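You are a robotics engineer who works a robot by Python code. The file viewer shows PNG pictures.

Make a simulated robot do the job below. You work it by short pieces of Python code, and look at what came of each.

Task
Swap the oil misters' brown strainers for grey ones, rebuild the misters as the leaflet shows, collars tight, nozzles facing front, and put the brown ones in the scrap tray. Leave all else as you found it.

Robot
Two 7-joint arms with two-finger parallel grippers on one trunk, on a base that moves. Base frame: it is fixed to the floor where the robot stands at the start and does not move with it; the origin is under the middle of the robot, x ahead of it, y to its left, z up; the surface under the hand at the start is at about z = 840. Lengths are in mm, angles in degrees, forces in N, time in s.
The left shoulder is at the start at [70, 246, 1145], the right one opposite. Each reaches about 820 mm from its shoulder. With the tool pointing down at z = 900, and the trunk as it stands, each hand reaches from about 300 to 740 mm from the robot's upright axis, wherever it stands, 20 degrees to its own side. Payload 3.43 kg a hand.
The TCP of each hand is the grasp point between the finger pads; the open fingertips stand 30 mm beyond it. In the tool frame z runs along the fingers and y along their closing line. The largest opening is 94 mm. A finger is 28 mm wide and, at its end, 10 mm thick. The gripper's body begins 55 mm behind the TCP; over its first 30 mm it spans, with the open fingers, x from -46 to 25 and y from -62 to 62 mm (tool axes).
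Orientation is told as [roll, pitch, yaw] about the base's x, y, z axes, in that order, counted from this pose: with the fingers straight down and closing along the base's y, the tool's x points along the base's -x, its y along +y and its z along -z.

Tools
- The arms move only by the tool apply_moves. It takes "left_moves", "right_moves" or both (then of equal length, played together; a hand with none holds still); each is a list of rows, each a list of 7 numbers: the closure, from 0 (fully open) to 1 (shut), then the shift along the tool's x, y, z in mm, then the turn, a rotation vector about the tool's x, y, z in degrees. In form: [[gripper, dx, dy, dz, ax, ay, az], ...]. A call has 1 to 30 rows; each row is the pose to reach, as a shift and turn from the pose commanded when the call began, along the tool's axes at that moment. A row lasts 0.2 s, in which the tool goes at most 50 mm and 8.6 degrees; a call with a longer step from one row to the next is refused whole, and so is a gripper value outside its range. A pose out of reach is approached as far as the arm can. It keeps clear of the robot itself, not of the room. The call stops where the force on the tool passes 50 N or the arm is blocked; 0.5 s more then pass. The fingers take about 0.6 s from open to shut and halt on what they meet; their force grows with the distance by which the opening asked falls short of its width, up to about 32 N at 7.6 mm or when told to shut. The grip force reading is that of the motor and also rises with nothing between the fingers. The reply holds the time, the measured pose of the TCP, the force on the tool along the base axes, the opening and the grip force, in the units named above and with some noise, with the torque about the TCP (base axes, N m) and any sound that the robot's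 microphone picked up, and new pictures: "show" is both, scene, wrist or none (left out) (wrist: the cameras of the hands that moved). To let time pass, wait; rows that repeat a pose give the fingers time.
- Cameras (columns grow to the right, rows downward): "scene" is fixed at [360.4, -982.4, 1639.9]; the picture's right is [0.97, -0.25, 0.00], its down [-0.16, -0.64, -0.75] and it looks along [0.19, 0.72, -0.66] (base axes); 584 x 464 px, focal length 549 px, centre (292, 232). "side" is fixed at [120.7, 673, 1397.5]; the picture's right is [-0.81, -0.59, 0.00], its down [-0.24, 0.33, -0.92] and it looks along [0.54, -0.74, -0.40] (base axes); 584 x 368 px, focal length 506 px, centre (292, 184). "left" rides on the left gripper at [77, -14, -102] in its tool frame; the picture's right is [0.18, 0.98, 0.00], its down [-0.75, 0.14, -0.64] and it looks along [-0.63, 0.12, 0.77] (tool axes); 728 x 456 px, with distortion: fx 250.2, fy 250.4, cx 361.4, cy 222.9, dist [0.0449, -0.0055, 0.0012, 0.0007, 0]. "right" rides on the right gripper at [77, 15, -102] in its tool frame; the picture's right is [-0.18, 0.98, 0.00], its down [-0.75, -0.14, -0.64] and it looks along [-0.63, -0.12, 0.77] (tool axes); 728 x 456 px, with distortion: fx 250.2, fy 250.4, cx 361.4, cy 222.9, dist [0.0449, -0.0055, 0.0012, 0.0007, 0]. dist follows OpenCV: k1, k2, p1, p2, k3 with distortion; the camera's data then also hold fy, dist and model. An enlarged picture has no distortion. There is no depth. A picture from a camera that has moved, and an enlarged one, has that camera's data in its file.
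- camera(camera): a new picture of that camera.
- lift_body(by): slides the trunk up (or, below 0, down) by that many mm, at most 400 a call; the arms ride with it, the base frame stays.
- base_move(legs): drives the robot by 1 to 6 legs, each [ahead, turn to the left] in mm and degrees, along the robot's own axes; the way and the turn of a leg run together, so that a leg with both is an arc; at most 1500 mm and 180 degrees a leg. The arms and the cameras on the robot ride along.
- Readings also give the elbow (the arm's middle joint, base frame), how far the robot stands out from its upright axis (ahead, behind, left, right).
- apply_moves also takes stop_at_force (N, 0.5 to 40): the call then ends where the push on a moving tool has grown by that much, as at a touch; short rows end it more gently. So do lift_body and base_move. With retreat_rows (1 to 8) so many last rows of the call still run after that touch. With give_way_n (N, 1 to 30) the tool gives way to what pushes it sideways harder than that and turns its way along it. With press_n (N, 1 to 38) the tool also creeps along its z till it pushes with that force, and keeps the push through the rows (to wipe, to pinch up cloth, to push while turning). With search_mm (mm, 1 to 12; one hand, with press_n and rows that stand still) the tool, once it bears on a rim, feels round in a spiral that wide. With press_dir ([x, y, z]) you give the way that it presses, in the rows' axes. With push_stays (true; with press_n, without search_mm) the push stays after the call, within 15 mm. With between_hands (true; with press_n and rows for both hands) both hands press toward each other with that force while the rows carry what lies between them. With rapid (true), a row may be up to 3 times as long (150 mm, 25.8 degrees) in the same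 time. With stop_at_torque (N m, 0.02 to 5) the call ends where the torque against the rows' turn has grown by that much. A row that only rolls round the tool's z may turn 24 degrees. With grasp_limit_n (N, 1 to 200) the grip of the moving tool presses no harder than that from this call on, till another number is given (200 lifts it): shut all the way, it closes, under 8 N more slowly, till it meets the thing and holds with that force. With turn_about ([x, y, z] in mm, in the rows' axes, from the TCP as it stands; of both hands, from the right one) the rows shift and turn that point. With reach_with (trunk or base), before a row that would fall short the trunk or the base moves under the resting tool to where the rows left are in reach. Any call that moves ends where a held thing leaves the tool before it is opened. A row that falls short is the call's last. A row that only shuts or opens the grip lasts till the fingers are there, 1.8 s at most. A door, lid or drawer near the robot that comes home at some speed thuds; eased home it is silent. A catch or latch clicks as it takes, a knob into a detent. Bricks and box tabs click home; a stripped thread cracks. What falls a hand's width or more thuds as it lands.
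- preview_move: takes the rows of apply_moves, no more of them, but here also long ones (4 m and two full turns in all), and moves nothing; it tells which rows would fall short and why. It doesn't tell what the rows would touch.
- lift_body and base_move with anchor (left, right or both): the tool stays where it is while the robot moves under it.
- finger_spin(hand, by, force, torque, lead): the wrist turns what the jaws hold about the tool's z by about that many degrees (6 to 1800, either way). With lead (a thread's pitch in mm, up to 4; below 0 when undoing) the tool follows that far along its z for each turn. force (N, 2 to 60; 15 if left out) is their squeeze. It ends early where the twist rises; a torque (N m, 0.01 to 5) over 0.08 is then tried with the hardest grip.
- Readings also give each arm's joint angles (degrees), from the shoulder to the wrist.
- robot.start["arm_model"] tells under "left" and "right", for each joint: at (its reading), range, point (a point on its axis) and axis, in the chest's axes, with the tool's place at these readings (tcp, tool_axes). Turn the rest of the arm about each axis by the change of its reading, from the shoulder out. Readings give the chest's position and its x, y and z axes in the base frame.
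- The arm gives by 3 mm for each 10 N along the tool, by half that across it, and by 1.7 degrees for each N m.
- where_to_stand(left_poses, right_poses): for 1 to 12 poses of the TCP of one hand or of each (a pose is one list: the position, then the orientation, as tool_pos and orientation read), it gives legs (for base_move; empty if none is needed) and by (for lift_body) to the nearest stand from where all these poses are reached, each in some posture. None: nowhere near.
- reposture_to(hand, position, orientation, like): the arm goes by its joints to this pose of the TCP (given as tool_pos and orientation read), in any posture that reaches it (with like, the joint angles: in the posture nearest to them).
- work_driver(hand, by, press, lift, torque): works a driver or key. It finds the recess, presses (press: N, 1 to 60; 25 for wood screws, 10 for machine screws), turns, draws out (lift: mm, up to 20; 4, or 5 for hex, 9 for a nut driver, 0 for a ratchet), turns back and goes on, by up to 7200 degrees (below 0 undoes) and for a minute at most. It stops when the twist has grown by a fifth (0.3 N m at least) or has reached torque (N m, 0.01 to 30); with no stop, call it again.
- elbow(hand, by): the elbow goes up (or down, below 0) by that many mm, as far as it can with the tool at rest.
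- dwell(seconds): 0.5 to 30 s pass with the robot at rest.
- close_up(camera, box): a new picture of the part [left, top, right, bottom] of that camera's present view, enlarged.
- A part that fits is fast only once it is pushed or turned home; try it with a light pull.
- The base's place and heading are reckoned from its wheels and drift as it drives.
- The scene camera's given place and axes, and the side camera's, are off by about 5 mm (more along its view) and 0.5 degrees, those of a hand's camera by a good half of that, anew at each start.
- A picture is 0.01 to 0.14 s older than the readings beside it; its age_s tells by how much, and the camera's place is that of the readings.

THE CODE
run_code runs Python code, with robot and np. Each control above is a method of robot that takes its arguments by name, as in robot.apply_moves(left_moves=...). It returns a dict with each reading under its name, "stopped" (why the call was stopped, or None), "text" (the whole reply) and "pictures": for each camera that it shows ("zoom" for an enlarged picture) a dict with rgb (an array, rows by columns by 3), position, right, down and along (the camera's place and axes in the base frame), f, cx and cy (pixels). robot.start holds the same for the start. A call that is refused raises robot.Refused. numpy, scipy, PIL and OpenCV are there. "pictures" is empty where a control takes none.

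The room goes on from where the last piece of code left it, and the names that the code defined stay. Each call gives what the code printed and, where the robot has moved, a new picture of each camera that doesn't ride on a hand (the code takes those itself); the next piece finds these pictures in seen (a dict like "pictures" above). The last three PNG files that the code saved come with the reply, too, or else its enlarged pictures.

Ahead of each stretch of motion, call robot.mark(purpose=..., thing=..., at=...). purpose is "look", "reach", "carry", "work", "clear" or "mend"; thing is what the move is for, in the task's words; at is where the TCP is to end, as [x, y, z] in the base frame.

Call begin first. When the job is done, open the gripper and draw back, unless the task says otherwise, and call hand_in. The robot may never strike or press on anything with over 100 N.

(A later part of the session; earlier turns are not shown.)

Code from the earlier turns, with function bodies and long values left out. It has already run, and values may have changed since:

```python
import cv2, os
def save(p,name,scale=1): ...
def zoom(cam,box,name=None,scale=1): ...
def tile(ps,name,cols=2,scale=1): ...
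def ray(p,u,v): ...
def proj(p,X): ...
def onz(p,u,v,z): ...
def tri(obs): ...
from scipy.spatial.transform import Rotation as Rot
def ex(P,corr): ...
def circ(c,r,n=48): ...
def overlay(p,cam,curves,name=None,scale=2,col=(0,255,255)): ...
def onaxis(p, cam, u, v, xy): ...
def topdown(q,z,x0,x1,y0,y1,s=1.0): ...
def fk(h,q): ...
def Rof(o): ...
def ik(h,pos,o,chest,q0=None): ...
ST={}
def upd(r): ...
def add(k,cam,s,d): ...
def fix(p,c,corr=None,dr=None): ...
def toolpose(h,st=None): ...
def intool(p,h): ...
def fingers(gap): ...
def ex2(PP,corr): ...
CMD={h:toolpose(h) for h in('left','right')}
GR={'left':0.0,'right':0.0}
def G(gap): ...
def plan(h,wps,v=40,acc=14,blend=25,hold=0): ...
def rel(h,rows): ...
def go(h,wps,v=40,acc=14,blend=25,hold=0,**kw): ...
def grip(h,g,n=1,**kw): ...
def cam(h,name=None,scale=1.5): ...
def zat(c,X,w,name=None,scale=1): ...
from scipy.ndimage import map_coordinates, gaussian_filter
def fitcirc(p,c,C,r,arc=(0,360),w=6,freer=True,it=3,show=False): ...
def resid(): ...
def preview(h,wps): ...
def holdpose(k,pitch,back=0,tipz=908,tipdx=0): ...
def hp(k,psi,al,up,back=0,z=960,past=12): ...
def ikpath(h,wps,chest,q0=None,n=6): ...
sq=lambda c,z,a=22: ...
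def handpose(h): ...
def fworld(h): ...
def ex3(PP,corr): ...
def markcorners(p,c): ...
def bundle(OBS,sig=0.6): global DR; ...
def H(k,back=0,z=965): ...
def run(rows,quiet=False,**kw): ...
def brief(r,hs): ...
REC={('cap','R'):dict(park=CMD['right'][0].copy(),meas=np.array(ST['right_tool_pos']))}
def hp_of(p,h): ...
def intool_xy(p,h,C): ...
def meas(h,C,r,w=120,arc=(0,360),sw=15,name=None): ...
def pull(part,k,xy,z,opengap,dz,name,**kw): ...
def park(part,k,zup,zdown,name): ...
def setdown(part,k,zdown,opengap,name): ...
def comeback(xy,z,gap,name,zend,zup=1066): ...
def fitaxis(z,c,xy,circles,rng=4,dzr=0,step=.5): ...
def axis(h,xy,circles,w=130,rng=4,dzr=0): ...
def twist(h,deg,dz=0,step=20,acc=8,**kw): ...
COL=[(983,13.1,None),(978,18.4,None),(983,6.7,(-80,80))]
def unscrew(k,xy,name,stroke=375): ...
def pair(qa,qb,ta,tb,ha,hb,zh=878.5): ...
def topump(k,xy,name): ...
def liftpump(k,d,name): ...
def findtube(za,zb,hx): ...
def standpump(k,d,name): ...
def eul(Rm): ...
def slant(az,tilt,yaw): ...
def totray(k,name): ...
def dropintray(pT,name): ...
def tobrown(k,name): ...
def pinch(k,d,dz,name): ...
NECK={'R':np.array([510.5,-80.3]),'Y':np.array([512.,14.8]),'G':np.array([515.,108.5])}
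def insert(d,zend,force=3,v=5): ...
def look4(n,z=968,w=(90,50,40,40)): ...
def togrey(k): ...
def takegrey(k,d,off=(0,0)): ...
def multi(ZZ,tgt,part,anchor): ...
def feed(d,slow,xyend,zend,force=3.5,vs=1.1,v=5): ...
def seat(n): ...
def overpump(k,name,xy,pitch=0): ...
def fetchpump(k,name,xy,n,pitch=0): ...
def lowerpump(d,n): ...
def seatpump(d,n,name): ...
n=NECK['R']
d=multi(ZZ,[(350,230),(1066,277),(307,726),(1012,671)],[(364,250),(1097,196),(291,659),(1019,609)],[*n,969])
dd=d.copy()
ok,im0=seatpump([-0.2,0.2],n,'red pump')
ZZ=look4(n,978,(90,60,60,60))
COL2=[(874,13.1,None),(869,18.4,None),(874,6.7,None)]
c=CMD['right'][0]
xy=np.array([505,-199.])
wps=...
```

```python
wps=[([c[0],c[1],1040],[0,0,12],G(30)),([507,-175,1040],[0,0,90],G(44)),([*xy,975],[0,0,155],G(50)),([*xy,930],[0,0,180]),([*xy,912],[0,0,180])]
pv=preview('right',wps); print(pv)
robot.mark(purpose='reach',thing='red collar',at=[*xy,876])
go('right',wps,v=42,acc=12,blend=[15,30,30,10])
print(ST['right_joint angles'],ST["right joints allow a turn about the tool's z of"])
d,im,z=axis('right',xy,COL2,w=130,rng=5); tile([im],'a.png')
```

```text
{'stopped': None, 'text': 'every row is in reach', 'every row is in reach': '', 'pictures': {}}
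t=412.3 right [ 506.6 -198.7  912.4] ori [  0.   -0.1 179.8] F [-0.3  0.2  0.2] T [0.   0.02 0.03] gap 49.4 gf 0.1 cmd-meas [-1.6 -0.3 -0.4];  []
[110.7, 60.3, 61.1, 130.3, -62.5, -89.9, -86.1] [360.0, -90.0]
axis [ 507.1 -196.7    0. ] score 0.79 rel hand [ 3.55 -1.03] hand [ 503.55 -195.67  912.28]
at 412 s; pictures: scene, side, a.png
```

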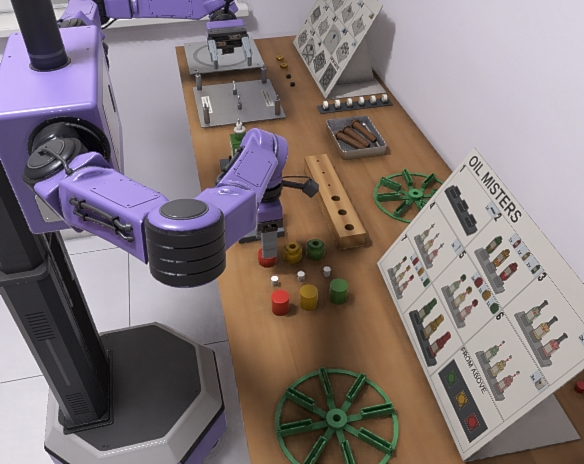

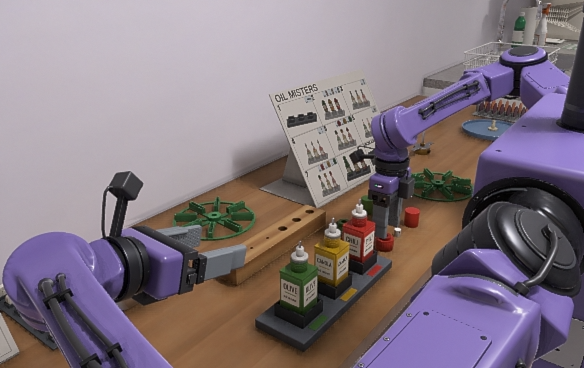

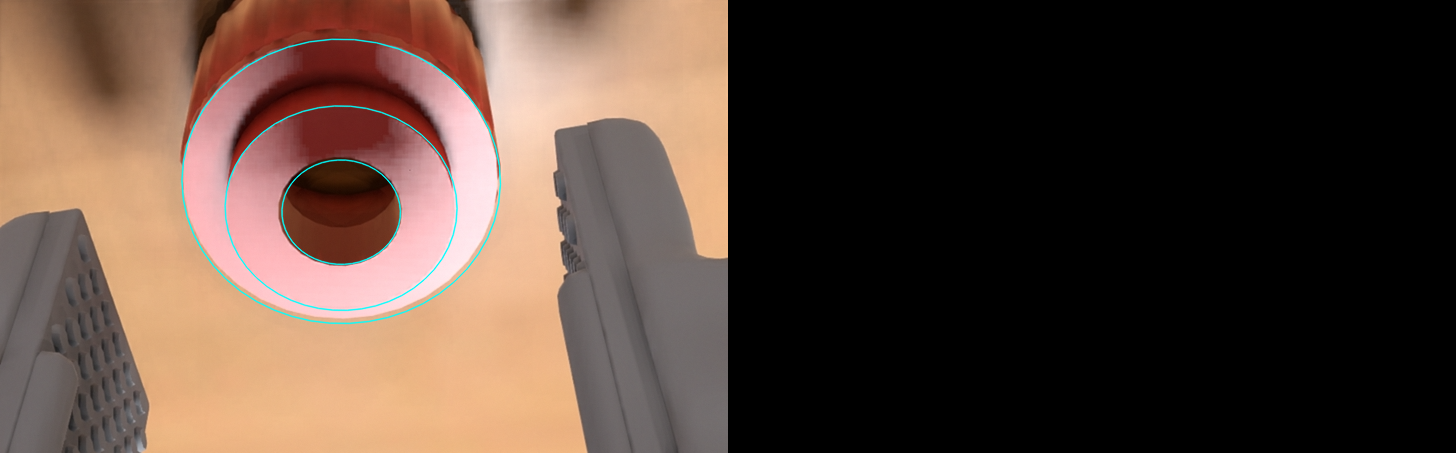

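```python
print(ST['right_elbow'])
d2,im2,z2=axis('right',xy+[2,2],[(874,13.1,None),(874,6.9,None),(869,18.4,None)],w=130,rng=4,dzr=4)
tile([im2,zat('left',[*xy,880],90),zat('scene',[*xy,880],90),zat('side',[*xy,880],90)],'a.png')
```

```text
[352.6, -483.9, 1186.7]
axis [ 506.9 -196.6   -0.5] score 1.00 rel hand [ 3.35 -0.93] hand [ 503.55 -195.67  912.28]
at 412 s; pictures: a.png
```

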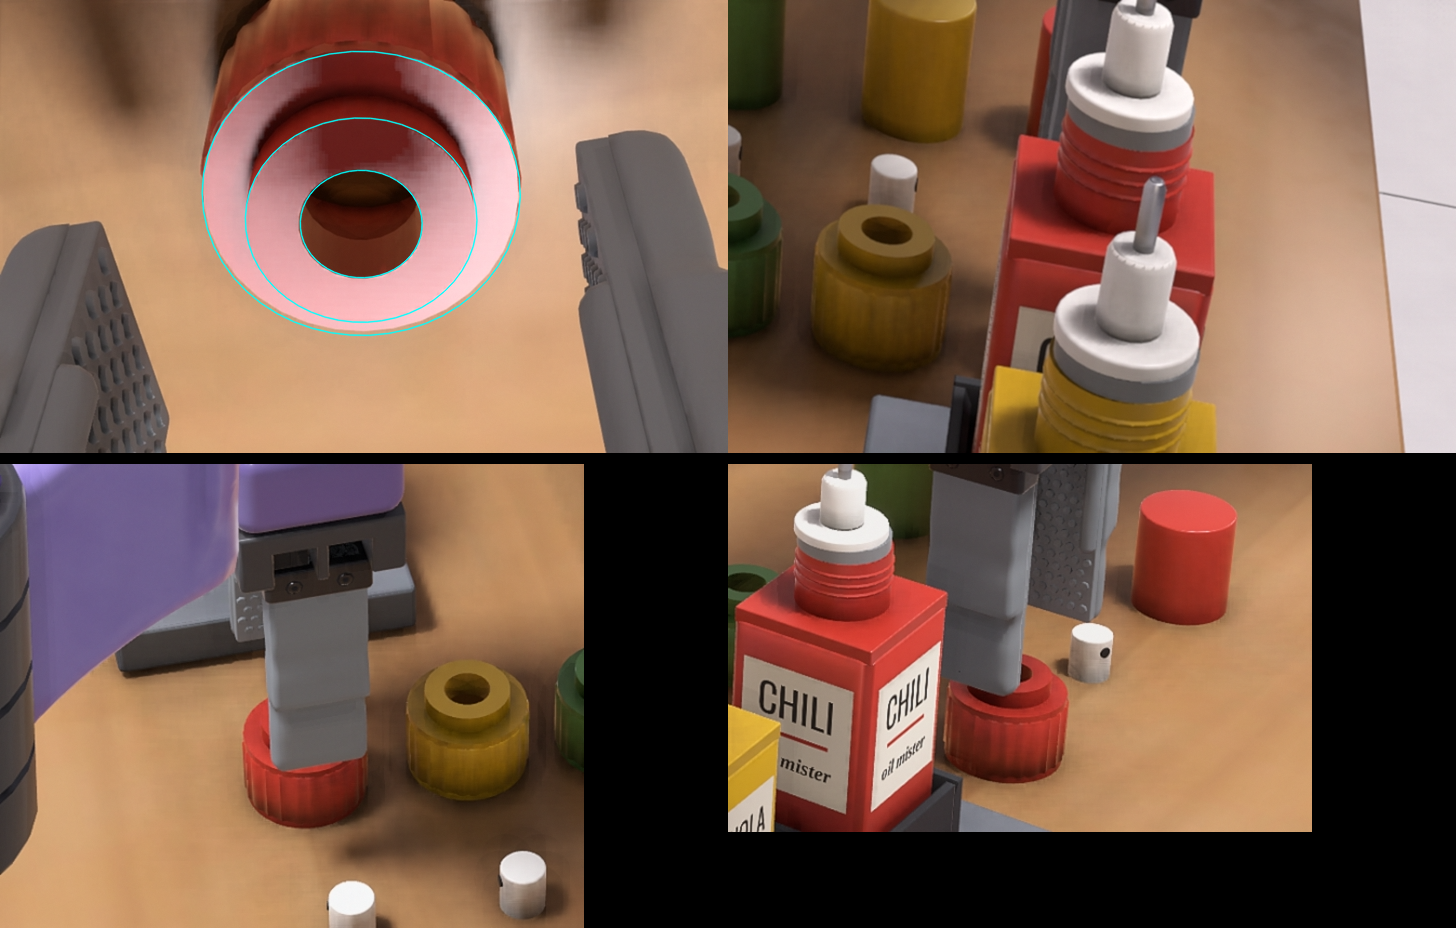

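```python
c=CMD['right'][0]; p=c[:2]+[2.8,-0.6]
go('right',[([*p,900],),([*p,876.5],None,G(46))],v=16,acc=7,blend=6)
COL2=[(873.5,13.1,None),(873.5,6.9,None),(868.5,18.4,(-50,50))]
d,im,z=axis('right',[507,-196.6],COL2,w=130,rng=4,dzr=2)
tile([im,zat('scene',[*xy,865],70)],'a.png')
```

```text
t=413.7 right [ 507.8 -199.4  878.3] ori [  0.2  -0.2 179.9] F [ 0.2 -0.9  0. ] T [0.   0.02 0.  ] gap 45.5 gf 0.0 cmd-meas [ 0.  -0.2 -1.8];  []
axis [ 506.6 -195.7    0.5] score 0.67 rel hand [ 2.29 -0.16] hand [ 504.31 -195.54  880.25]
at 414 s; pictures: scene, side, a.png
```

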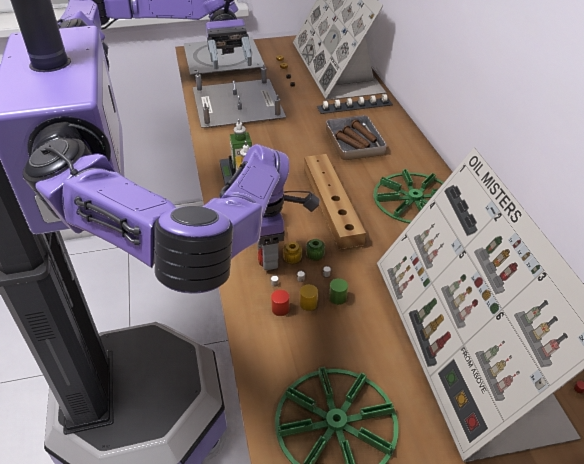

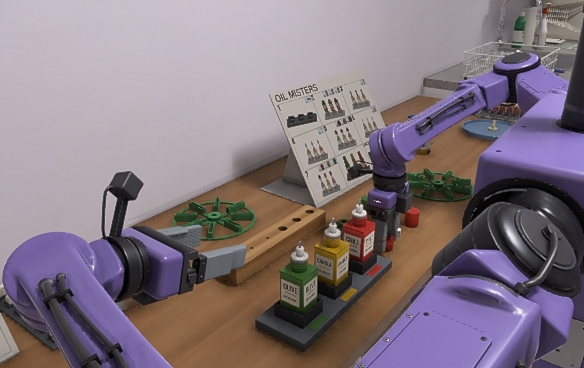

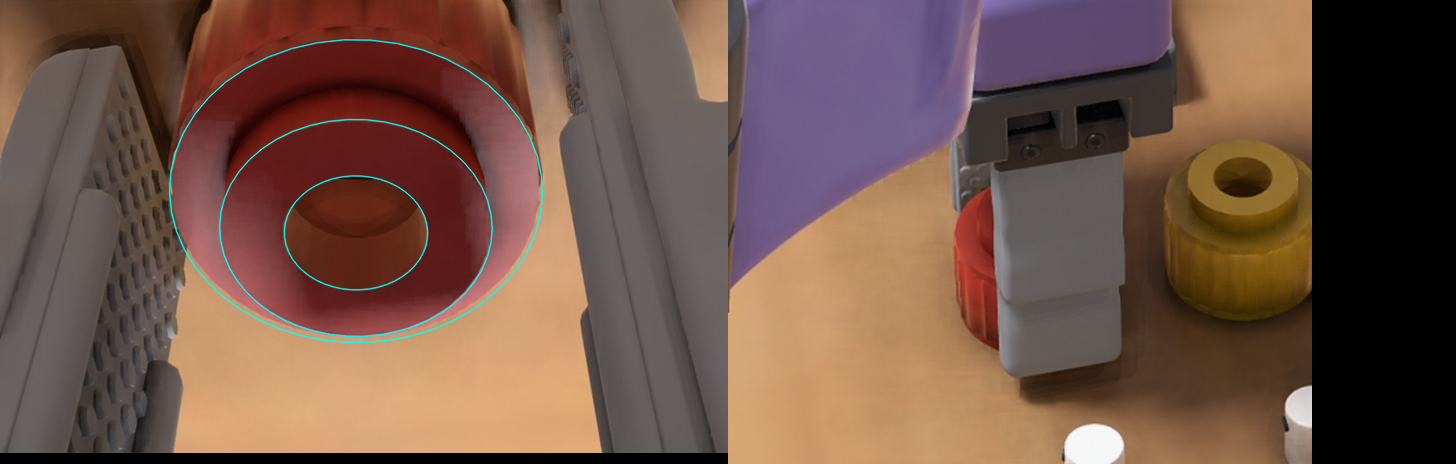

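```python
zs=zat('scene',[507,-203,858],44); zd=zat('side',[507,-199,865],60)
q=fix(zs,'scene')
for P in ([507.8,-199.4,850],[507.8-14,-199.4-22.75,850],[507.8+14,-199.4-32.75,850],[507.8-19.25*.983,-199.4+19.25*.18,850]): print(P,proj(q,np.array([P])))
tile([zs,zd],'a.png')
r=robot.dwell(seconds=0.5) if False else None
```

```text
[507.8, -199.4, 850] [[293.46 252.61]]
[493.8, -222.15, 850] [[235.6  371.35]]
[521.8, -232.15, 850] [[431.21 383.95]]
[488.87725, -195.935, 850] [[168.22 258.99]]
at 414 s; pictures: a.png
```

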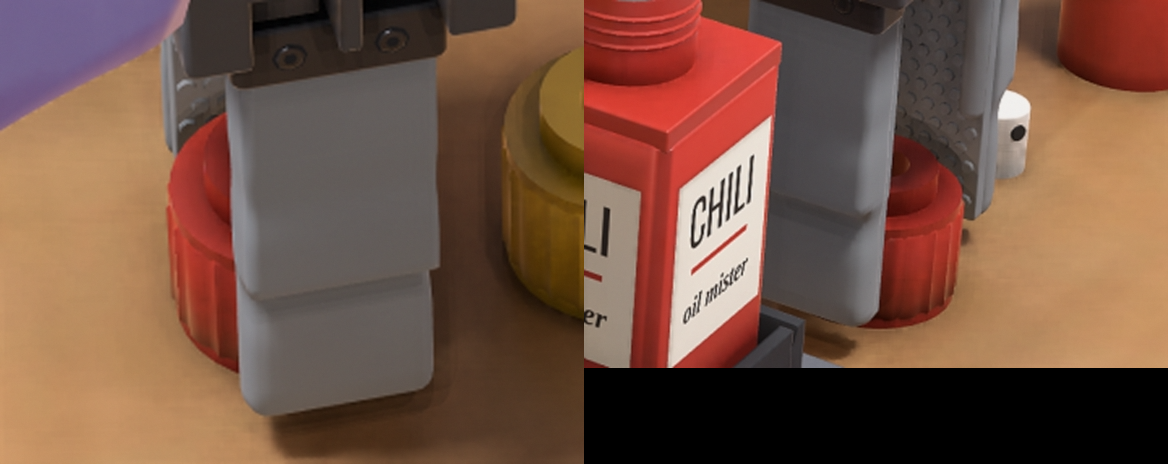

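```python
c=CMD['right'][0]
go('right',[(c+[0.8,0,-0.7],None,G(41))],v=5,acc=5)
grip('right',1.0,grasp_limit_n=200)
c=CMD['right'][0].copy(); n=np.array([509.5,-80.])
wps=[([c[0],c[1],930],[0,0,180]),([c[0],c[1]+8,1058],[0,0,225]),([*n,1058],[0,0,272]),([*n,1030],[0,0,282]),([*n,1018],[0,0,282])]
print(preview('right',wps))
robot.mark(purpose='carry',thing='red collar',at=[*n,995])
go('right',wps,v=40,acc=9,blend=[25,22,12,5])
print(ST['right_joint angles'],ST["right joints allow a turn about the tool's z of"],ST['right_elbow'])
ZZ=look4(n,975,(150,60,50,50))
```

```text
t=414.5 right [ 508.7 -197.9  878.7] ori [  0.2  -0.2 179.9] F [0.2 0.  0.1] T [-0.01  0.03  0.  ] gap 40.6 gf 0.0 cmd-meas [-0.1 -1.7 -2.9];  []
t=415.1 right [ 508.9 -197.8  878.5] ori [  0.2  -0.2 179.9] F [0.3 0.8 0.3] T [ 0.01 -0.01  0.03] gap 37.1 gf 32.1 cmd-meas [-0.3 -1.8 -2.7];  ['left_mean force: [-0.47, -0.23, -0.32]', 'right_mean force: [0.29, 0.03, 0.0]']
{'stopped': None, 'text': 'every row is in reach', 'every row is in reach': '', 'pictures': {}}
t=419.5 right [ 509.4  -80.5 1018.7] ori [ -0.1  -0.2 -78.1] F [ 0.2 -0.3 -0.5] T [-0.01  0.01 -0.02] gap 37.0 gf 31.8 cmd-meas [ 0.1  0.5 -0.7];  []
[104.9, 39.2, 87.2, 120.6, -41.4, -109.4, -165.6] [360.0, -40.0] [427.3, -409.6, 1203.6]
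at 420 s; pictures: scene, side, a.png
```

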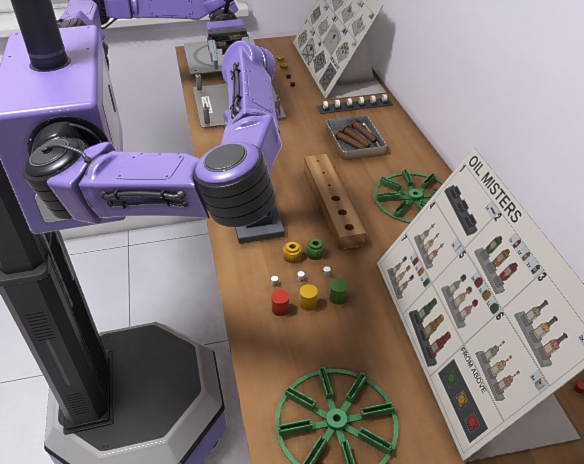

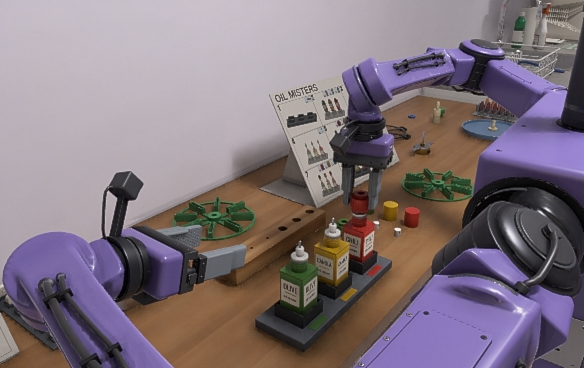

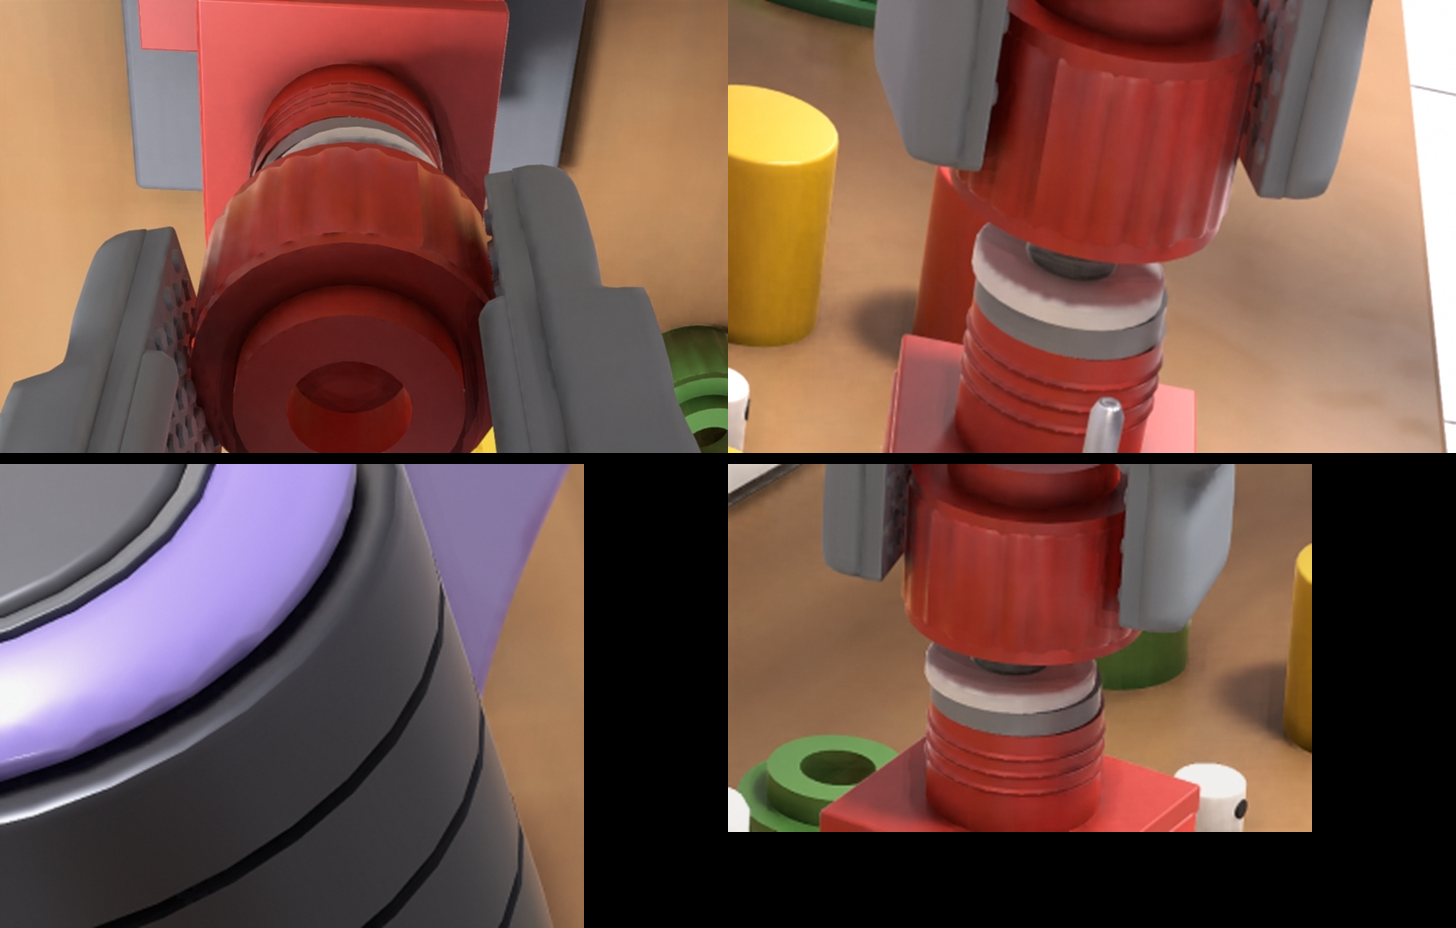

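```python
def lat(z,c,xy,edges,rng=5):
    """lateral offset (mm, along the camera's horizontal normal) of a vertical cylinder's silhouettes. edges: [(side -1/+1, r, z0, z1)]"""
    q=fix(z,c); im=gaussian_filter(np.sqrt(z['rgb'].astype(float)),(1.2,1.2,0)); gy,gx=np.gradient(im,axis=(0,1))
    v=np.array(xy,float)-q['position'][:2]; D=np.linalg.norm(v); v/=D; u=np.array([v[1],-v[0]])
    def pts(o):
        P=[]
        for s,r,z0,z1 in edges:
            a=np.arcsin(r/D); b=np.array(xy)+u*o+u*s*r*np.cos(a)-v*r*np.sin(a)
            P+=[[*b,zz] for zz in np.linspace(z0,z1,14)]
        return proj(q,np.array(P))
    os_=np.arange(-rng,rng+.01,.1); sc=[]
    for o in os_:
        uv=pts(o); co=[uv[:,1]-.5,uv[:,0]-.5]
        sc.append(np.sqrt(np.linalg.norm(np.stack([map_coordinates(gx[...,k],co,order=1) for k in range(3)],1),axis=1)).mean())
    o=os_[np.argmax(sc)]; return o,u,pts(o)
def dots(z,P):
    a=z['rgb'].copy()
    for p in np.vstack(P): cv2.circle(a,(int(round(p[0]-.5)),int(round(p[1]-.5))),1,(0,255,255),-1)
    return a
zb=1018.7-36.3
out=[];A=[];b=[]
for z,c in ((ZZ[1],'left'),(ZZ[3],'side')):
    o1,u,P1=lat(z,c,n,[(-1,14.2,953,964),(1,14.2,953,964)])
    o2,u,P2=lat(z,c,n,[(1 if c=='left' else -1,19.1,zb+1,zb+6)])
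    o3,u,P3=lat(z,c,n,[(-1,13.3,969.5,972),(1,13.3,969.5,972)])
    print(c,u,'neck',o1,'collar',o2,'flange',o3); out.append(dots(z,[P1,P2,P3]))
d1,i1,_=axis('right',n,[(zb+31.5,13.1,(-110,110)),(zb+31.5,6.9,(-110,110)),(zb+26.5,18.4,(-50,50))],w=150,rng=4,dzr=2)
d2,i2,_=axis('right',n,[(969,13.5,(-55,55)),(965,13.5,(-55,55))],w=110,rng=4,dzr=0)
tile([i1,i2]+out,'a.png')
```

```text
left [-1.    0.09] neck -0.7000000000000153 collar -2.3000000000000096 flange -2.0000000000000107
side [-0.89 -0.45] neck 0.09999999999998188 collar 0.29999999999998117 flange -1.3000000000000131
axis [507.8 -81.5   0. ] score 0.74 rel hand [0.31 0.52] hand [ 507.49  -82.02 1019.59]
axis [507.4 -82.6   0. ] score 0.97 rel hand [-0.09 -0.58] hand [ 507.49  -82.02 1019.59]
at 420 s; pictures: a.png
```

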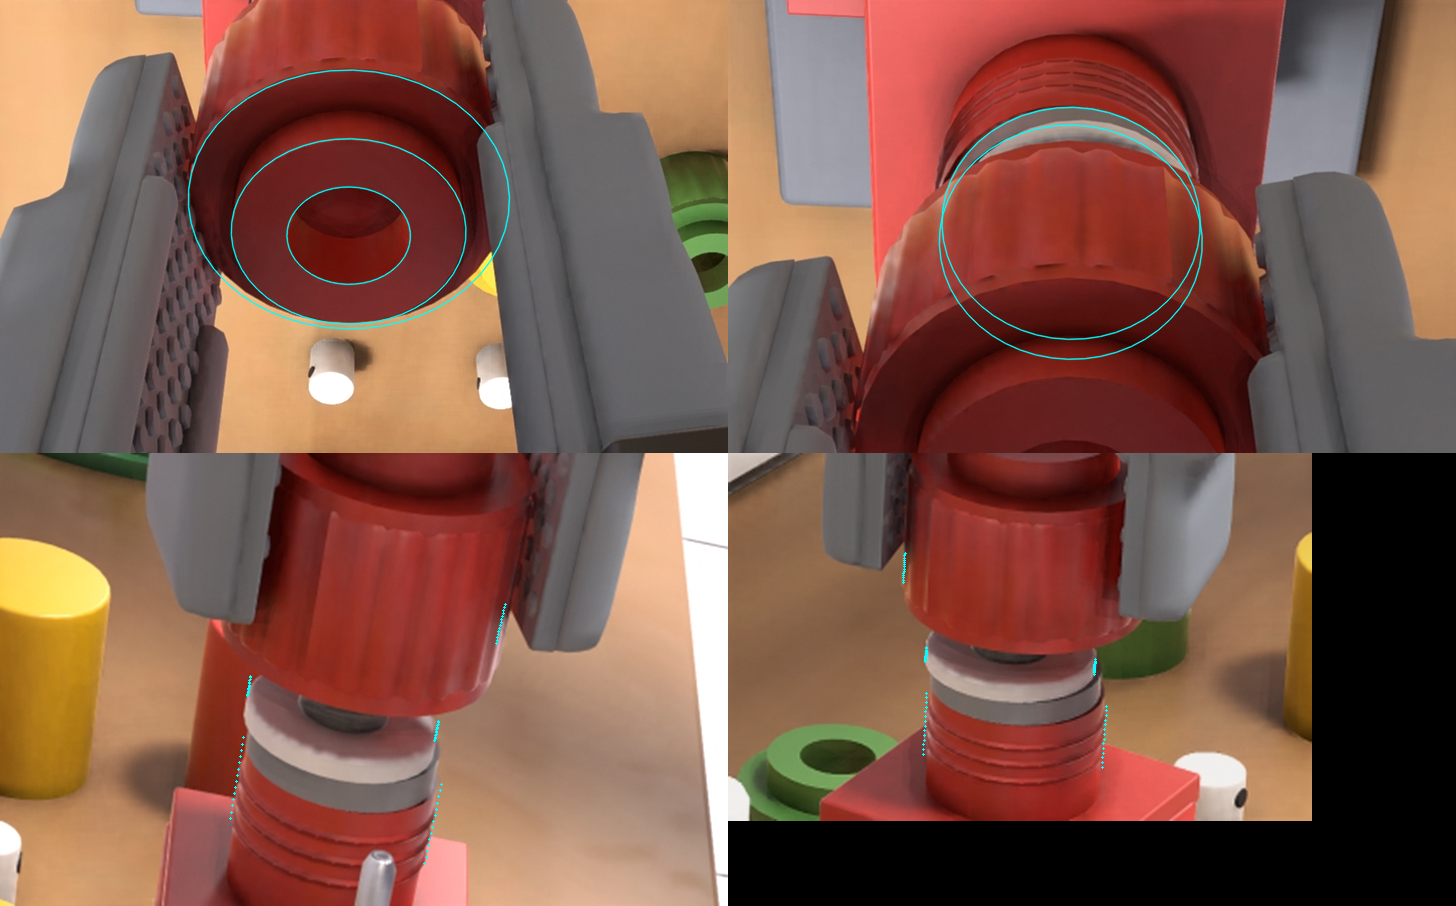

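```python
r=feed([0.6,-0.4],2,None,992,force=3,vs=1.3,v=3.5)
ZZ=look4(n,975,(150,70,50,55))
```

```text
t=421.4 right [ 510.3  -79.2 1010.7] ori [ -0.1  -0.2 -78.1] F [0.  0.5 0.2] T [-0.01  0.    0.  ] gap 37.0 gf 32.1 cmd-meas [-0.2 -1.2 -0. ];  ["stopped in row 7 (right hand): the force on the tool changed by as much as was asked; the commanded pose now lies on the row's line, as far along as t"]
at 421 s; pictures: scene, side, a.png
```

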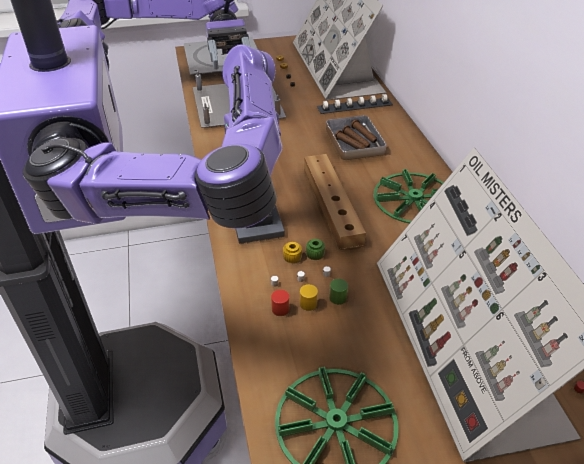

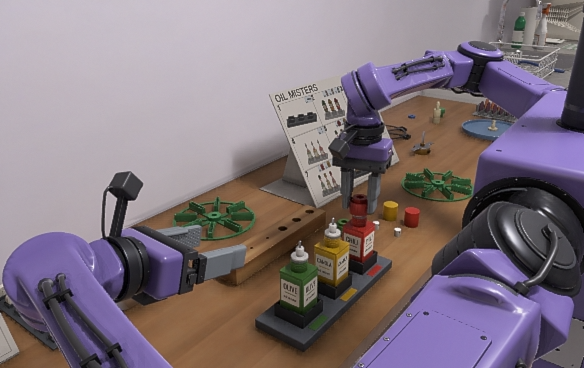

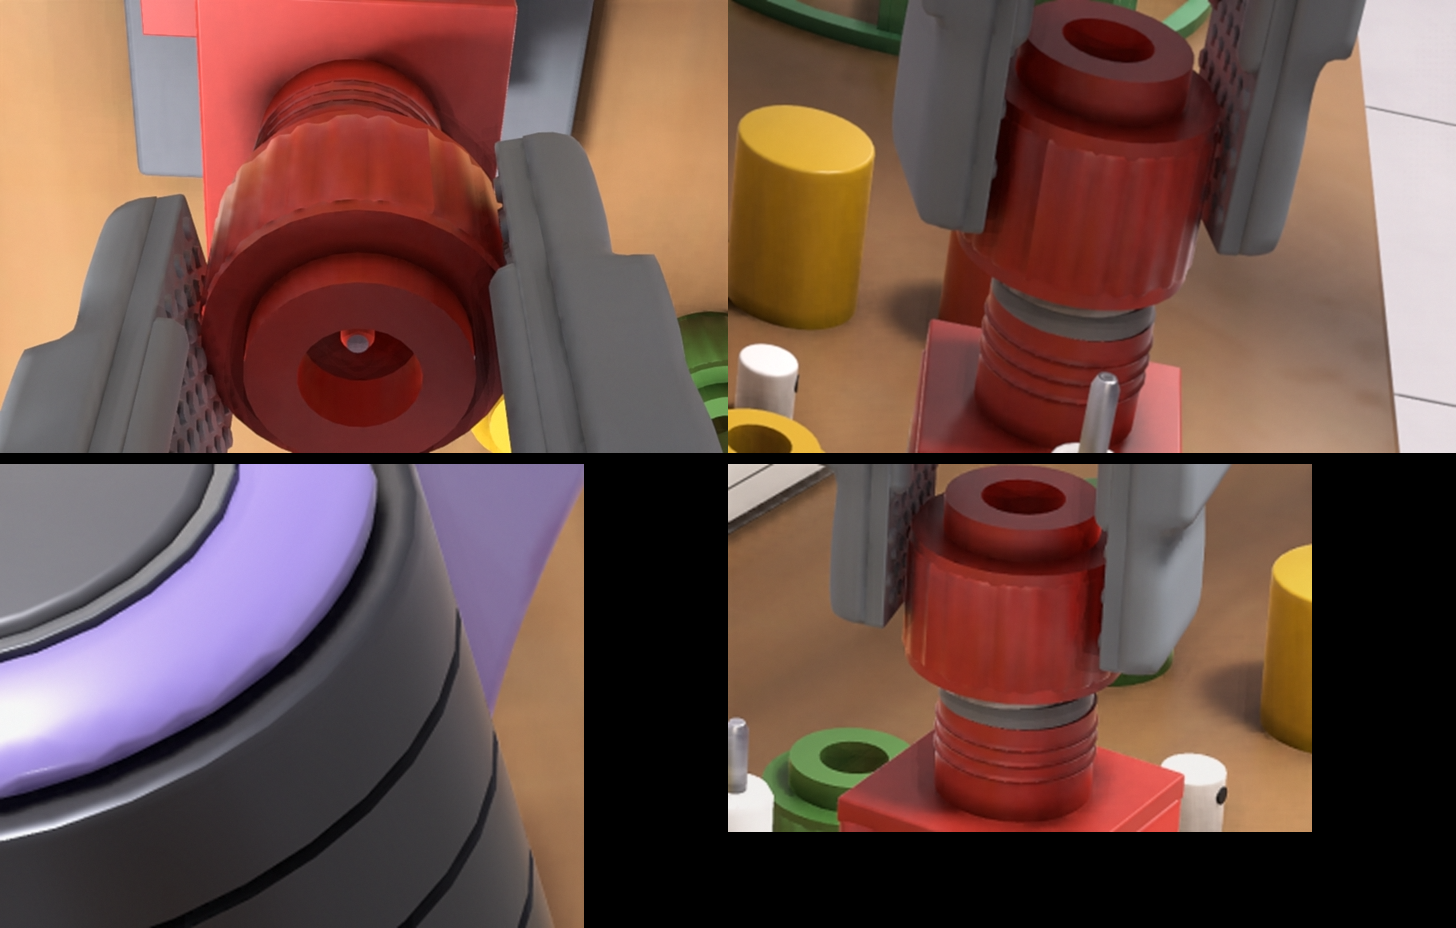

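```python
zb=1010.7-36.3
d1,i1,z1=axis('right',n,[(zb+31.5,13.1,(-110,110)),(zb+31.5,6.9,None),(zb+26.5,18.4,(-50,50))],w=110,rng=4,dzr=0)
t,M=hp_of(ZZ[0],'right'); print('hand',t)
for zz in (997,999,1001): print(zz,np.array(onz(fix(ZZ[0],'right'),357,343,zz))-t)
print('hole',np.array(onz(fix(ZZ[0],'right'),360,379,zb+31.5))-t)
zl=zat('left',[*n,968],34); zd=zat('side',[*n,971],30); zr=zat('right',[*n,965],70)
tile([i1,zl,zd,zr],'a.png')
```

```text
axis [509.2 -81.4   0. ] score 0.73 rel hand [ 0.34 -0.09] hand [ 508.86  -81.31 1012.24]
hand [ 508.86  -81.31 1012.24]
997 [ -0.06  -1.55 -15.24]
999 [ -0.07  -0.07 -13.24]
1001 [ -0.09   1.4  -11.24]
hole [ 0.32  0.02 -6.34]
at 421 s; pictures: a.png
```

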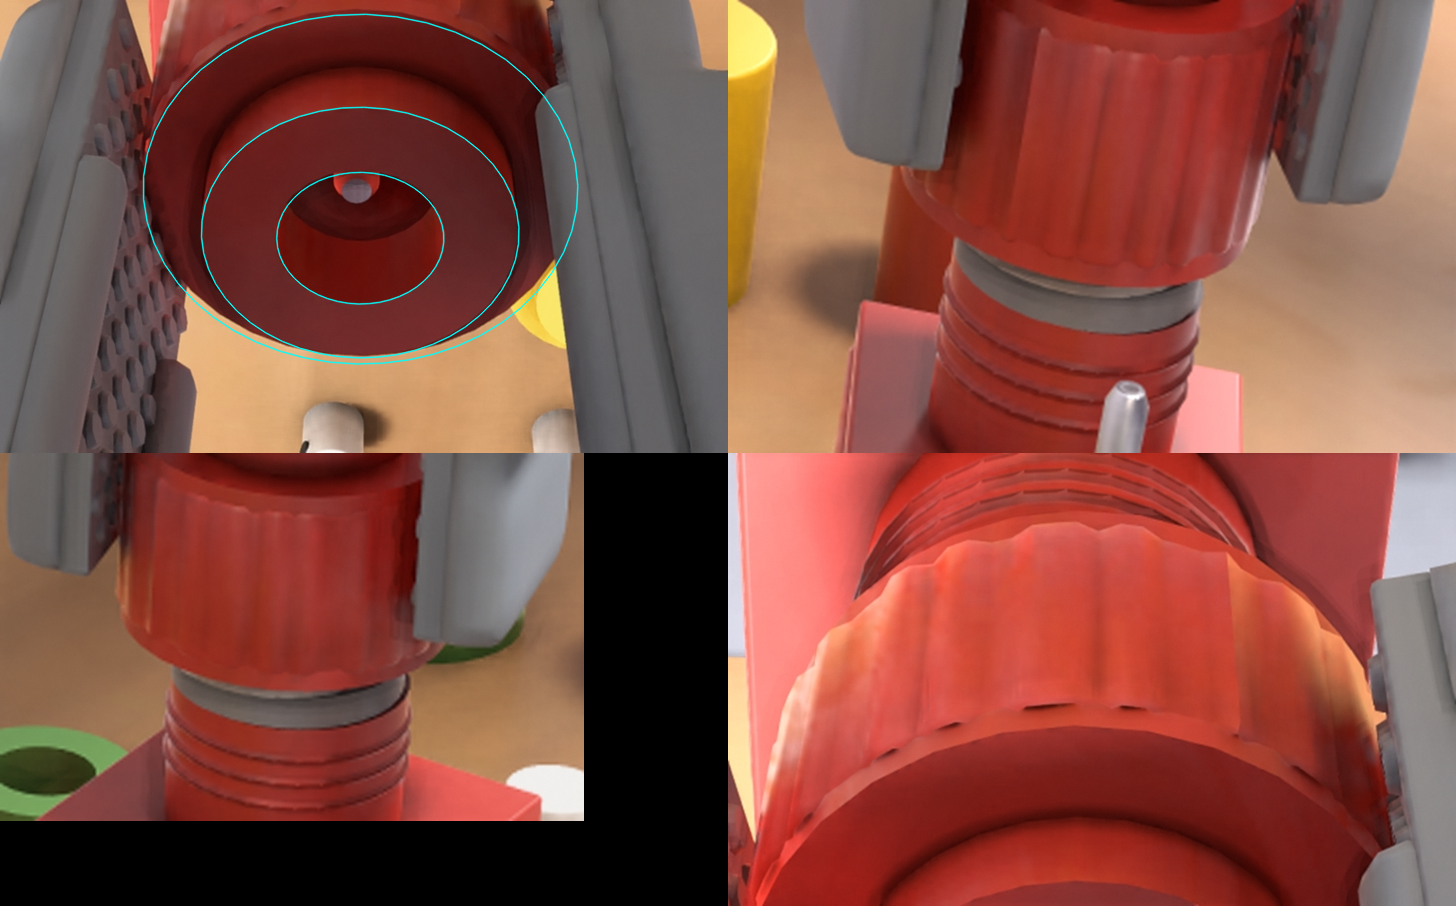

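```python
q=fix(z2,'right')
for nm,(u,v),zz in (('inner bottom',(361,207),841.5),('hole centre',(361,224),873.5),('hole low far 866',(361,239),866),('hole low far 864',(361,239),864)):
    print(nm,np.array(onz(q,u,v,zz)))
zl=zat('left',[*n,966],22); zd=zat('side',[*n,969],20)
def enh(z):
    a=z['rgb'].astype(float); return (255*(a/255)**.6).astype(np.uint8)
tile([enh(zl),enh(zd),z2['rgb'],enh(zat('right',[*n,999],60))],'a.png')
```

```text
inner bottom [ 491.62 -193.63  841.5 ]
hole centre [ 507.03 -196.65  873.5 ]
hole low far 866 [ 500.8  -195.45  866.  ]
hole low far 864 [ 499.64 -195.22  864.  ]
at 421 s; pictures: a.png
```

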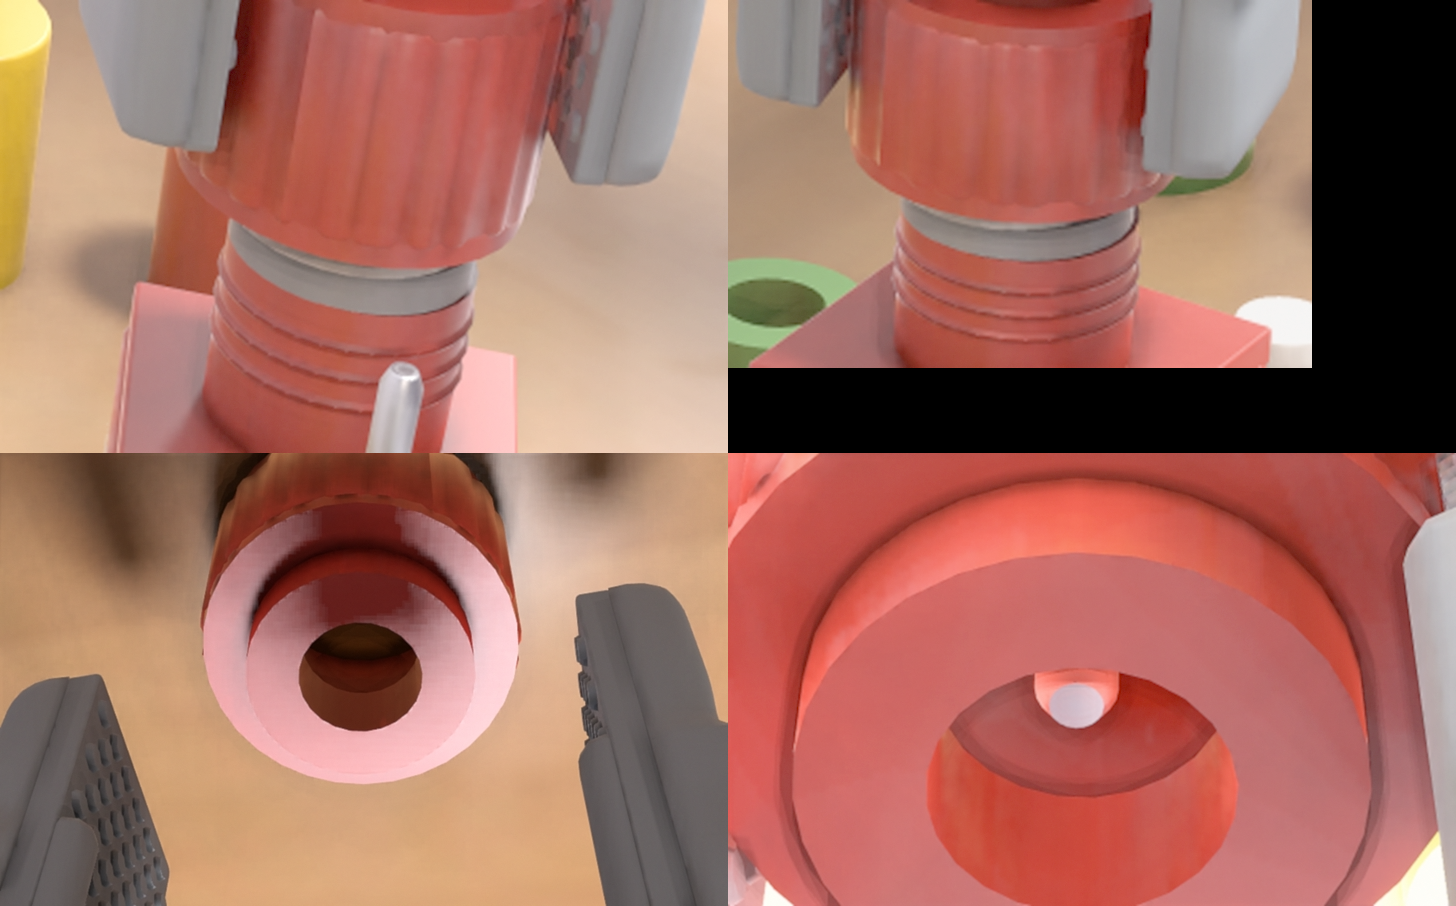

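```python
robot.mark(purpose='work',thing='red collar',at=[*n,987])
def ptwist(deg,step=20,acc=8,press=3,lead=0,**kw):
    h='right'; p0,Rm0=CMD[h]; n_=1; A=abs(deg)
    while True:
        st=np.minimum(step,np.minimum(acc*(np.arange(n_)+.6),acc*1.2*(np.arange(n_)[::-1]+.6)))
        if st.sum()>=A: break
        n_+=1
    f=np.r_[np.zeros(lead),np.cumsum(st)/st.sum()]
    r=upd(robot.apply_moves(right_moves=[[GR[h],0,0,0,0,0,-deg*t] for t in f],press_n=press,**kw))
    m,Mm=toolpose(h); t=1
    if r['stopped']:
        import re
        e=np.degrees(Rot.from_matrix(Mm@Rm0.T).as_rotvec()[2]); k=int(re.search(r'row (\d+)',r['stopped']).group(1)); a=deg*f[min(k,len(f))-1]
        e+=360*np.round((a-e)/360); t=e/deg
    CMD[h]=(np.array([p0[0],p0[1],m[2]]),Rot.from_euler('z',deg*t,degrees=True).as_matrix()@Rm0)
    brief(r,[h]); print('   turned %.0f'%(deg*t),ST['right_joint angles']); print(r['text'][:400])
    return r,deg*t
r,a=ptwist(-30,step=6,acc=4,press=4,lead=1)
ZZ=look4(n,975,(150,70,50,55))
```

```text
t=423.3 right [ 509.8  -78.7 1010.5] ori [   0.     0.5 -107.6] F [-0.2  0.7  4.5] T [ 0.11 -0.02  0.03] gap 37.0 gf 31.4 cmd-meas [ 0.3 -1.7  0. ];  []
   turned -30 [110.5, 38.7, 80.4, 120.9, -43.0, -101.9, -140.6]
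time_s: 423.3
left_tool_pos: [531.3, 294.6, 1067.3]
left_orientation: [-1.8, 74.6, 85.9]
left_force: [0.0, 0.0, 0.9]
left_ft_torque: [-0.04, -0.01, 0.02]
left_finger_gap: 69.8
left_finger_force: 0.0
left_joint angles: [122.9, 93.6, 54.6, 108.3, 9.1, -91.6, 118.6]
left_elbow: [205.4, 537.2, 1131.0]
right_tool_pos: [509.8, -78.7, 1010.5]
right_orientation: [0.0, 0.5, -107.6]
right_force: [-0.2, 0.7,
at 423 s; pictures: scene, side, a.png
```

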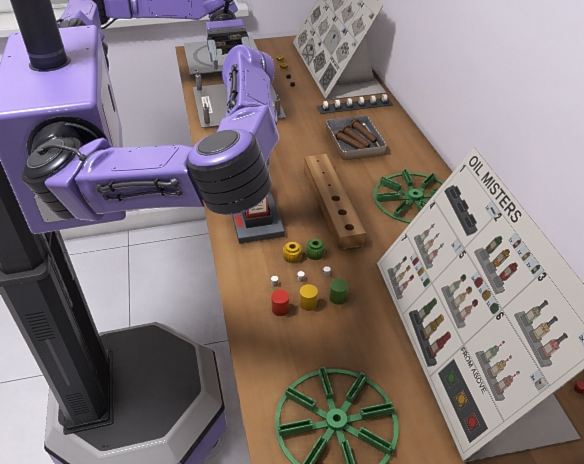

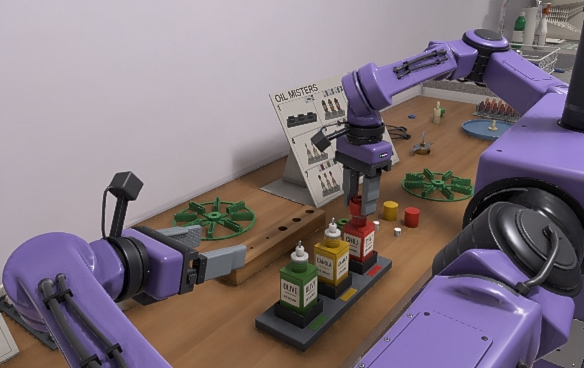

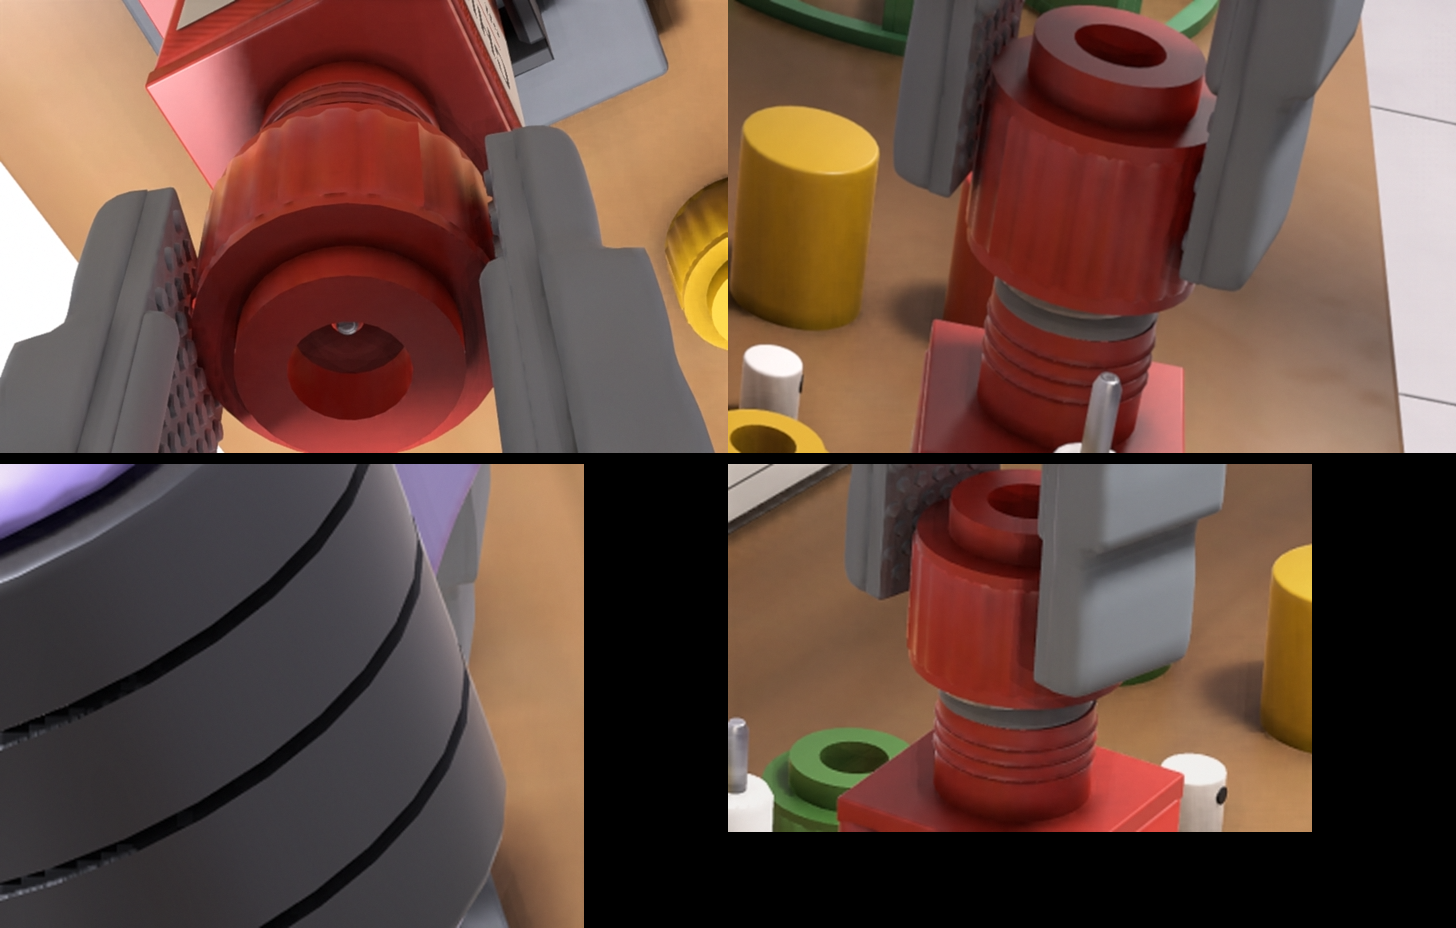

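```python
robot.mark(purpose='carry',thing='red collar',at=[511,-78,996])
c,Rm=CMD['right']
rows=[(c+[0.2,0.4,1.2],Rm,1.),(c+[1.0,2.0,1.8],Rm,1.),(c+[1.2,2.3,1.2],Rm,1.)]
z=1.2
while c[2]+z>991: z-=1.3 if z>-3 else 2.5; rows.append((c+[1.2,2.3,z],Rm,1.))
r=run({'right':rows},stop_at_force=7)
ZZ=look4(n,975,(150,70,50,55))
```

```text
t=425.6 right [ 511.5  -77.3 1007.6] ori [   0.     0.1 -107.7] F [ 0.6 -0.4 -0.1] T [ 0.02  0.   -0.01] gap 37.0 gf 32.0 cmd-meas [-0.2 -0.8  0. ];  ["stopped in row 9 (right hand): the force on the tool changed by as much as was asked; the commanded pose now lies on the row's line, as far along as t"]
at 426 s; pictures: scene, side, a.png
```

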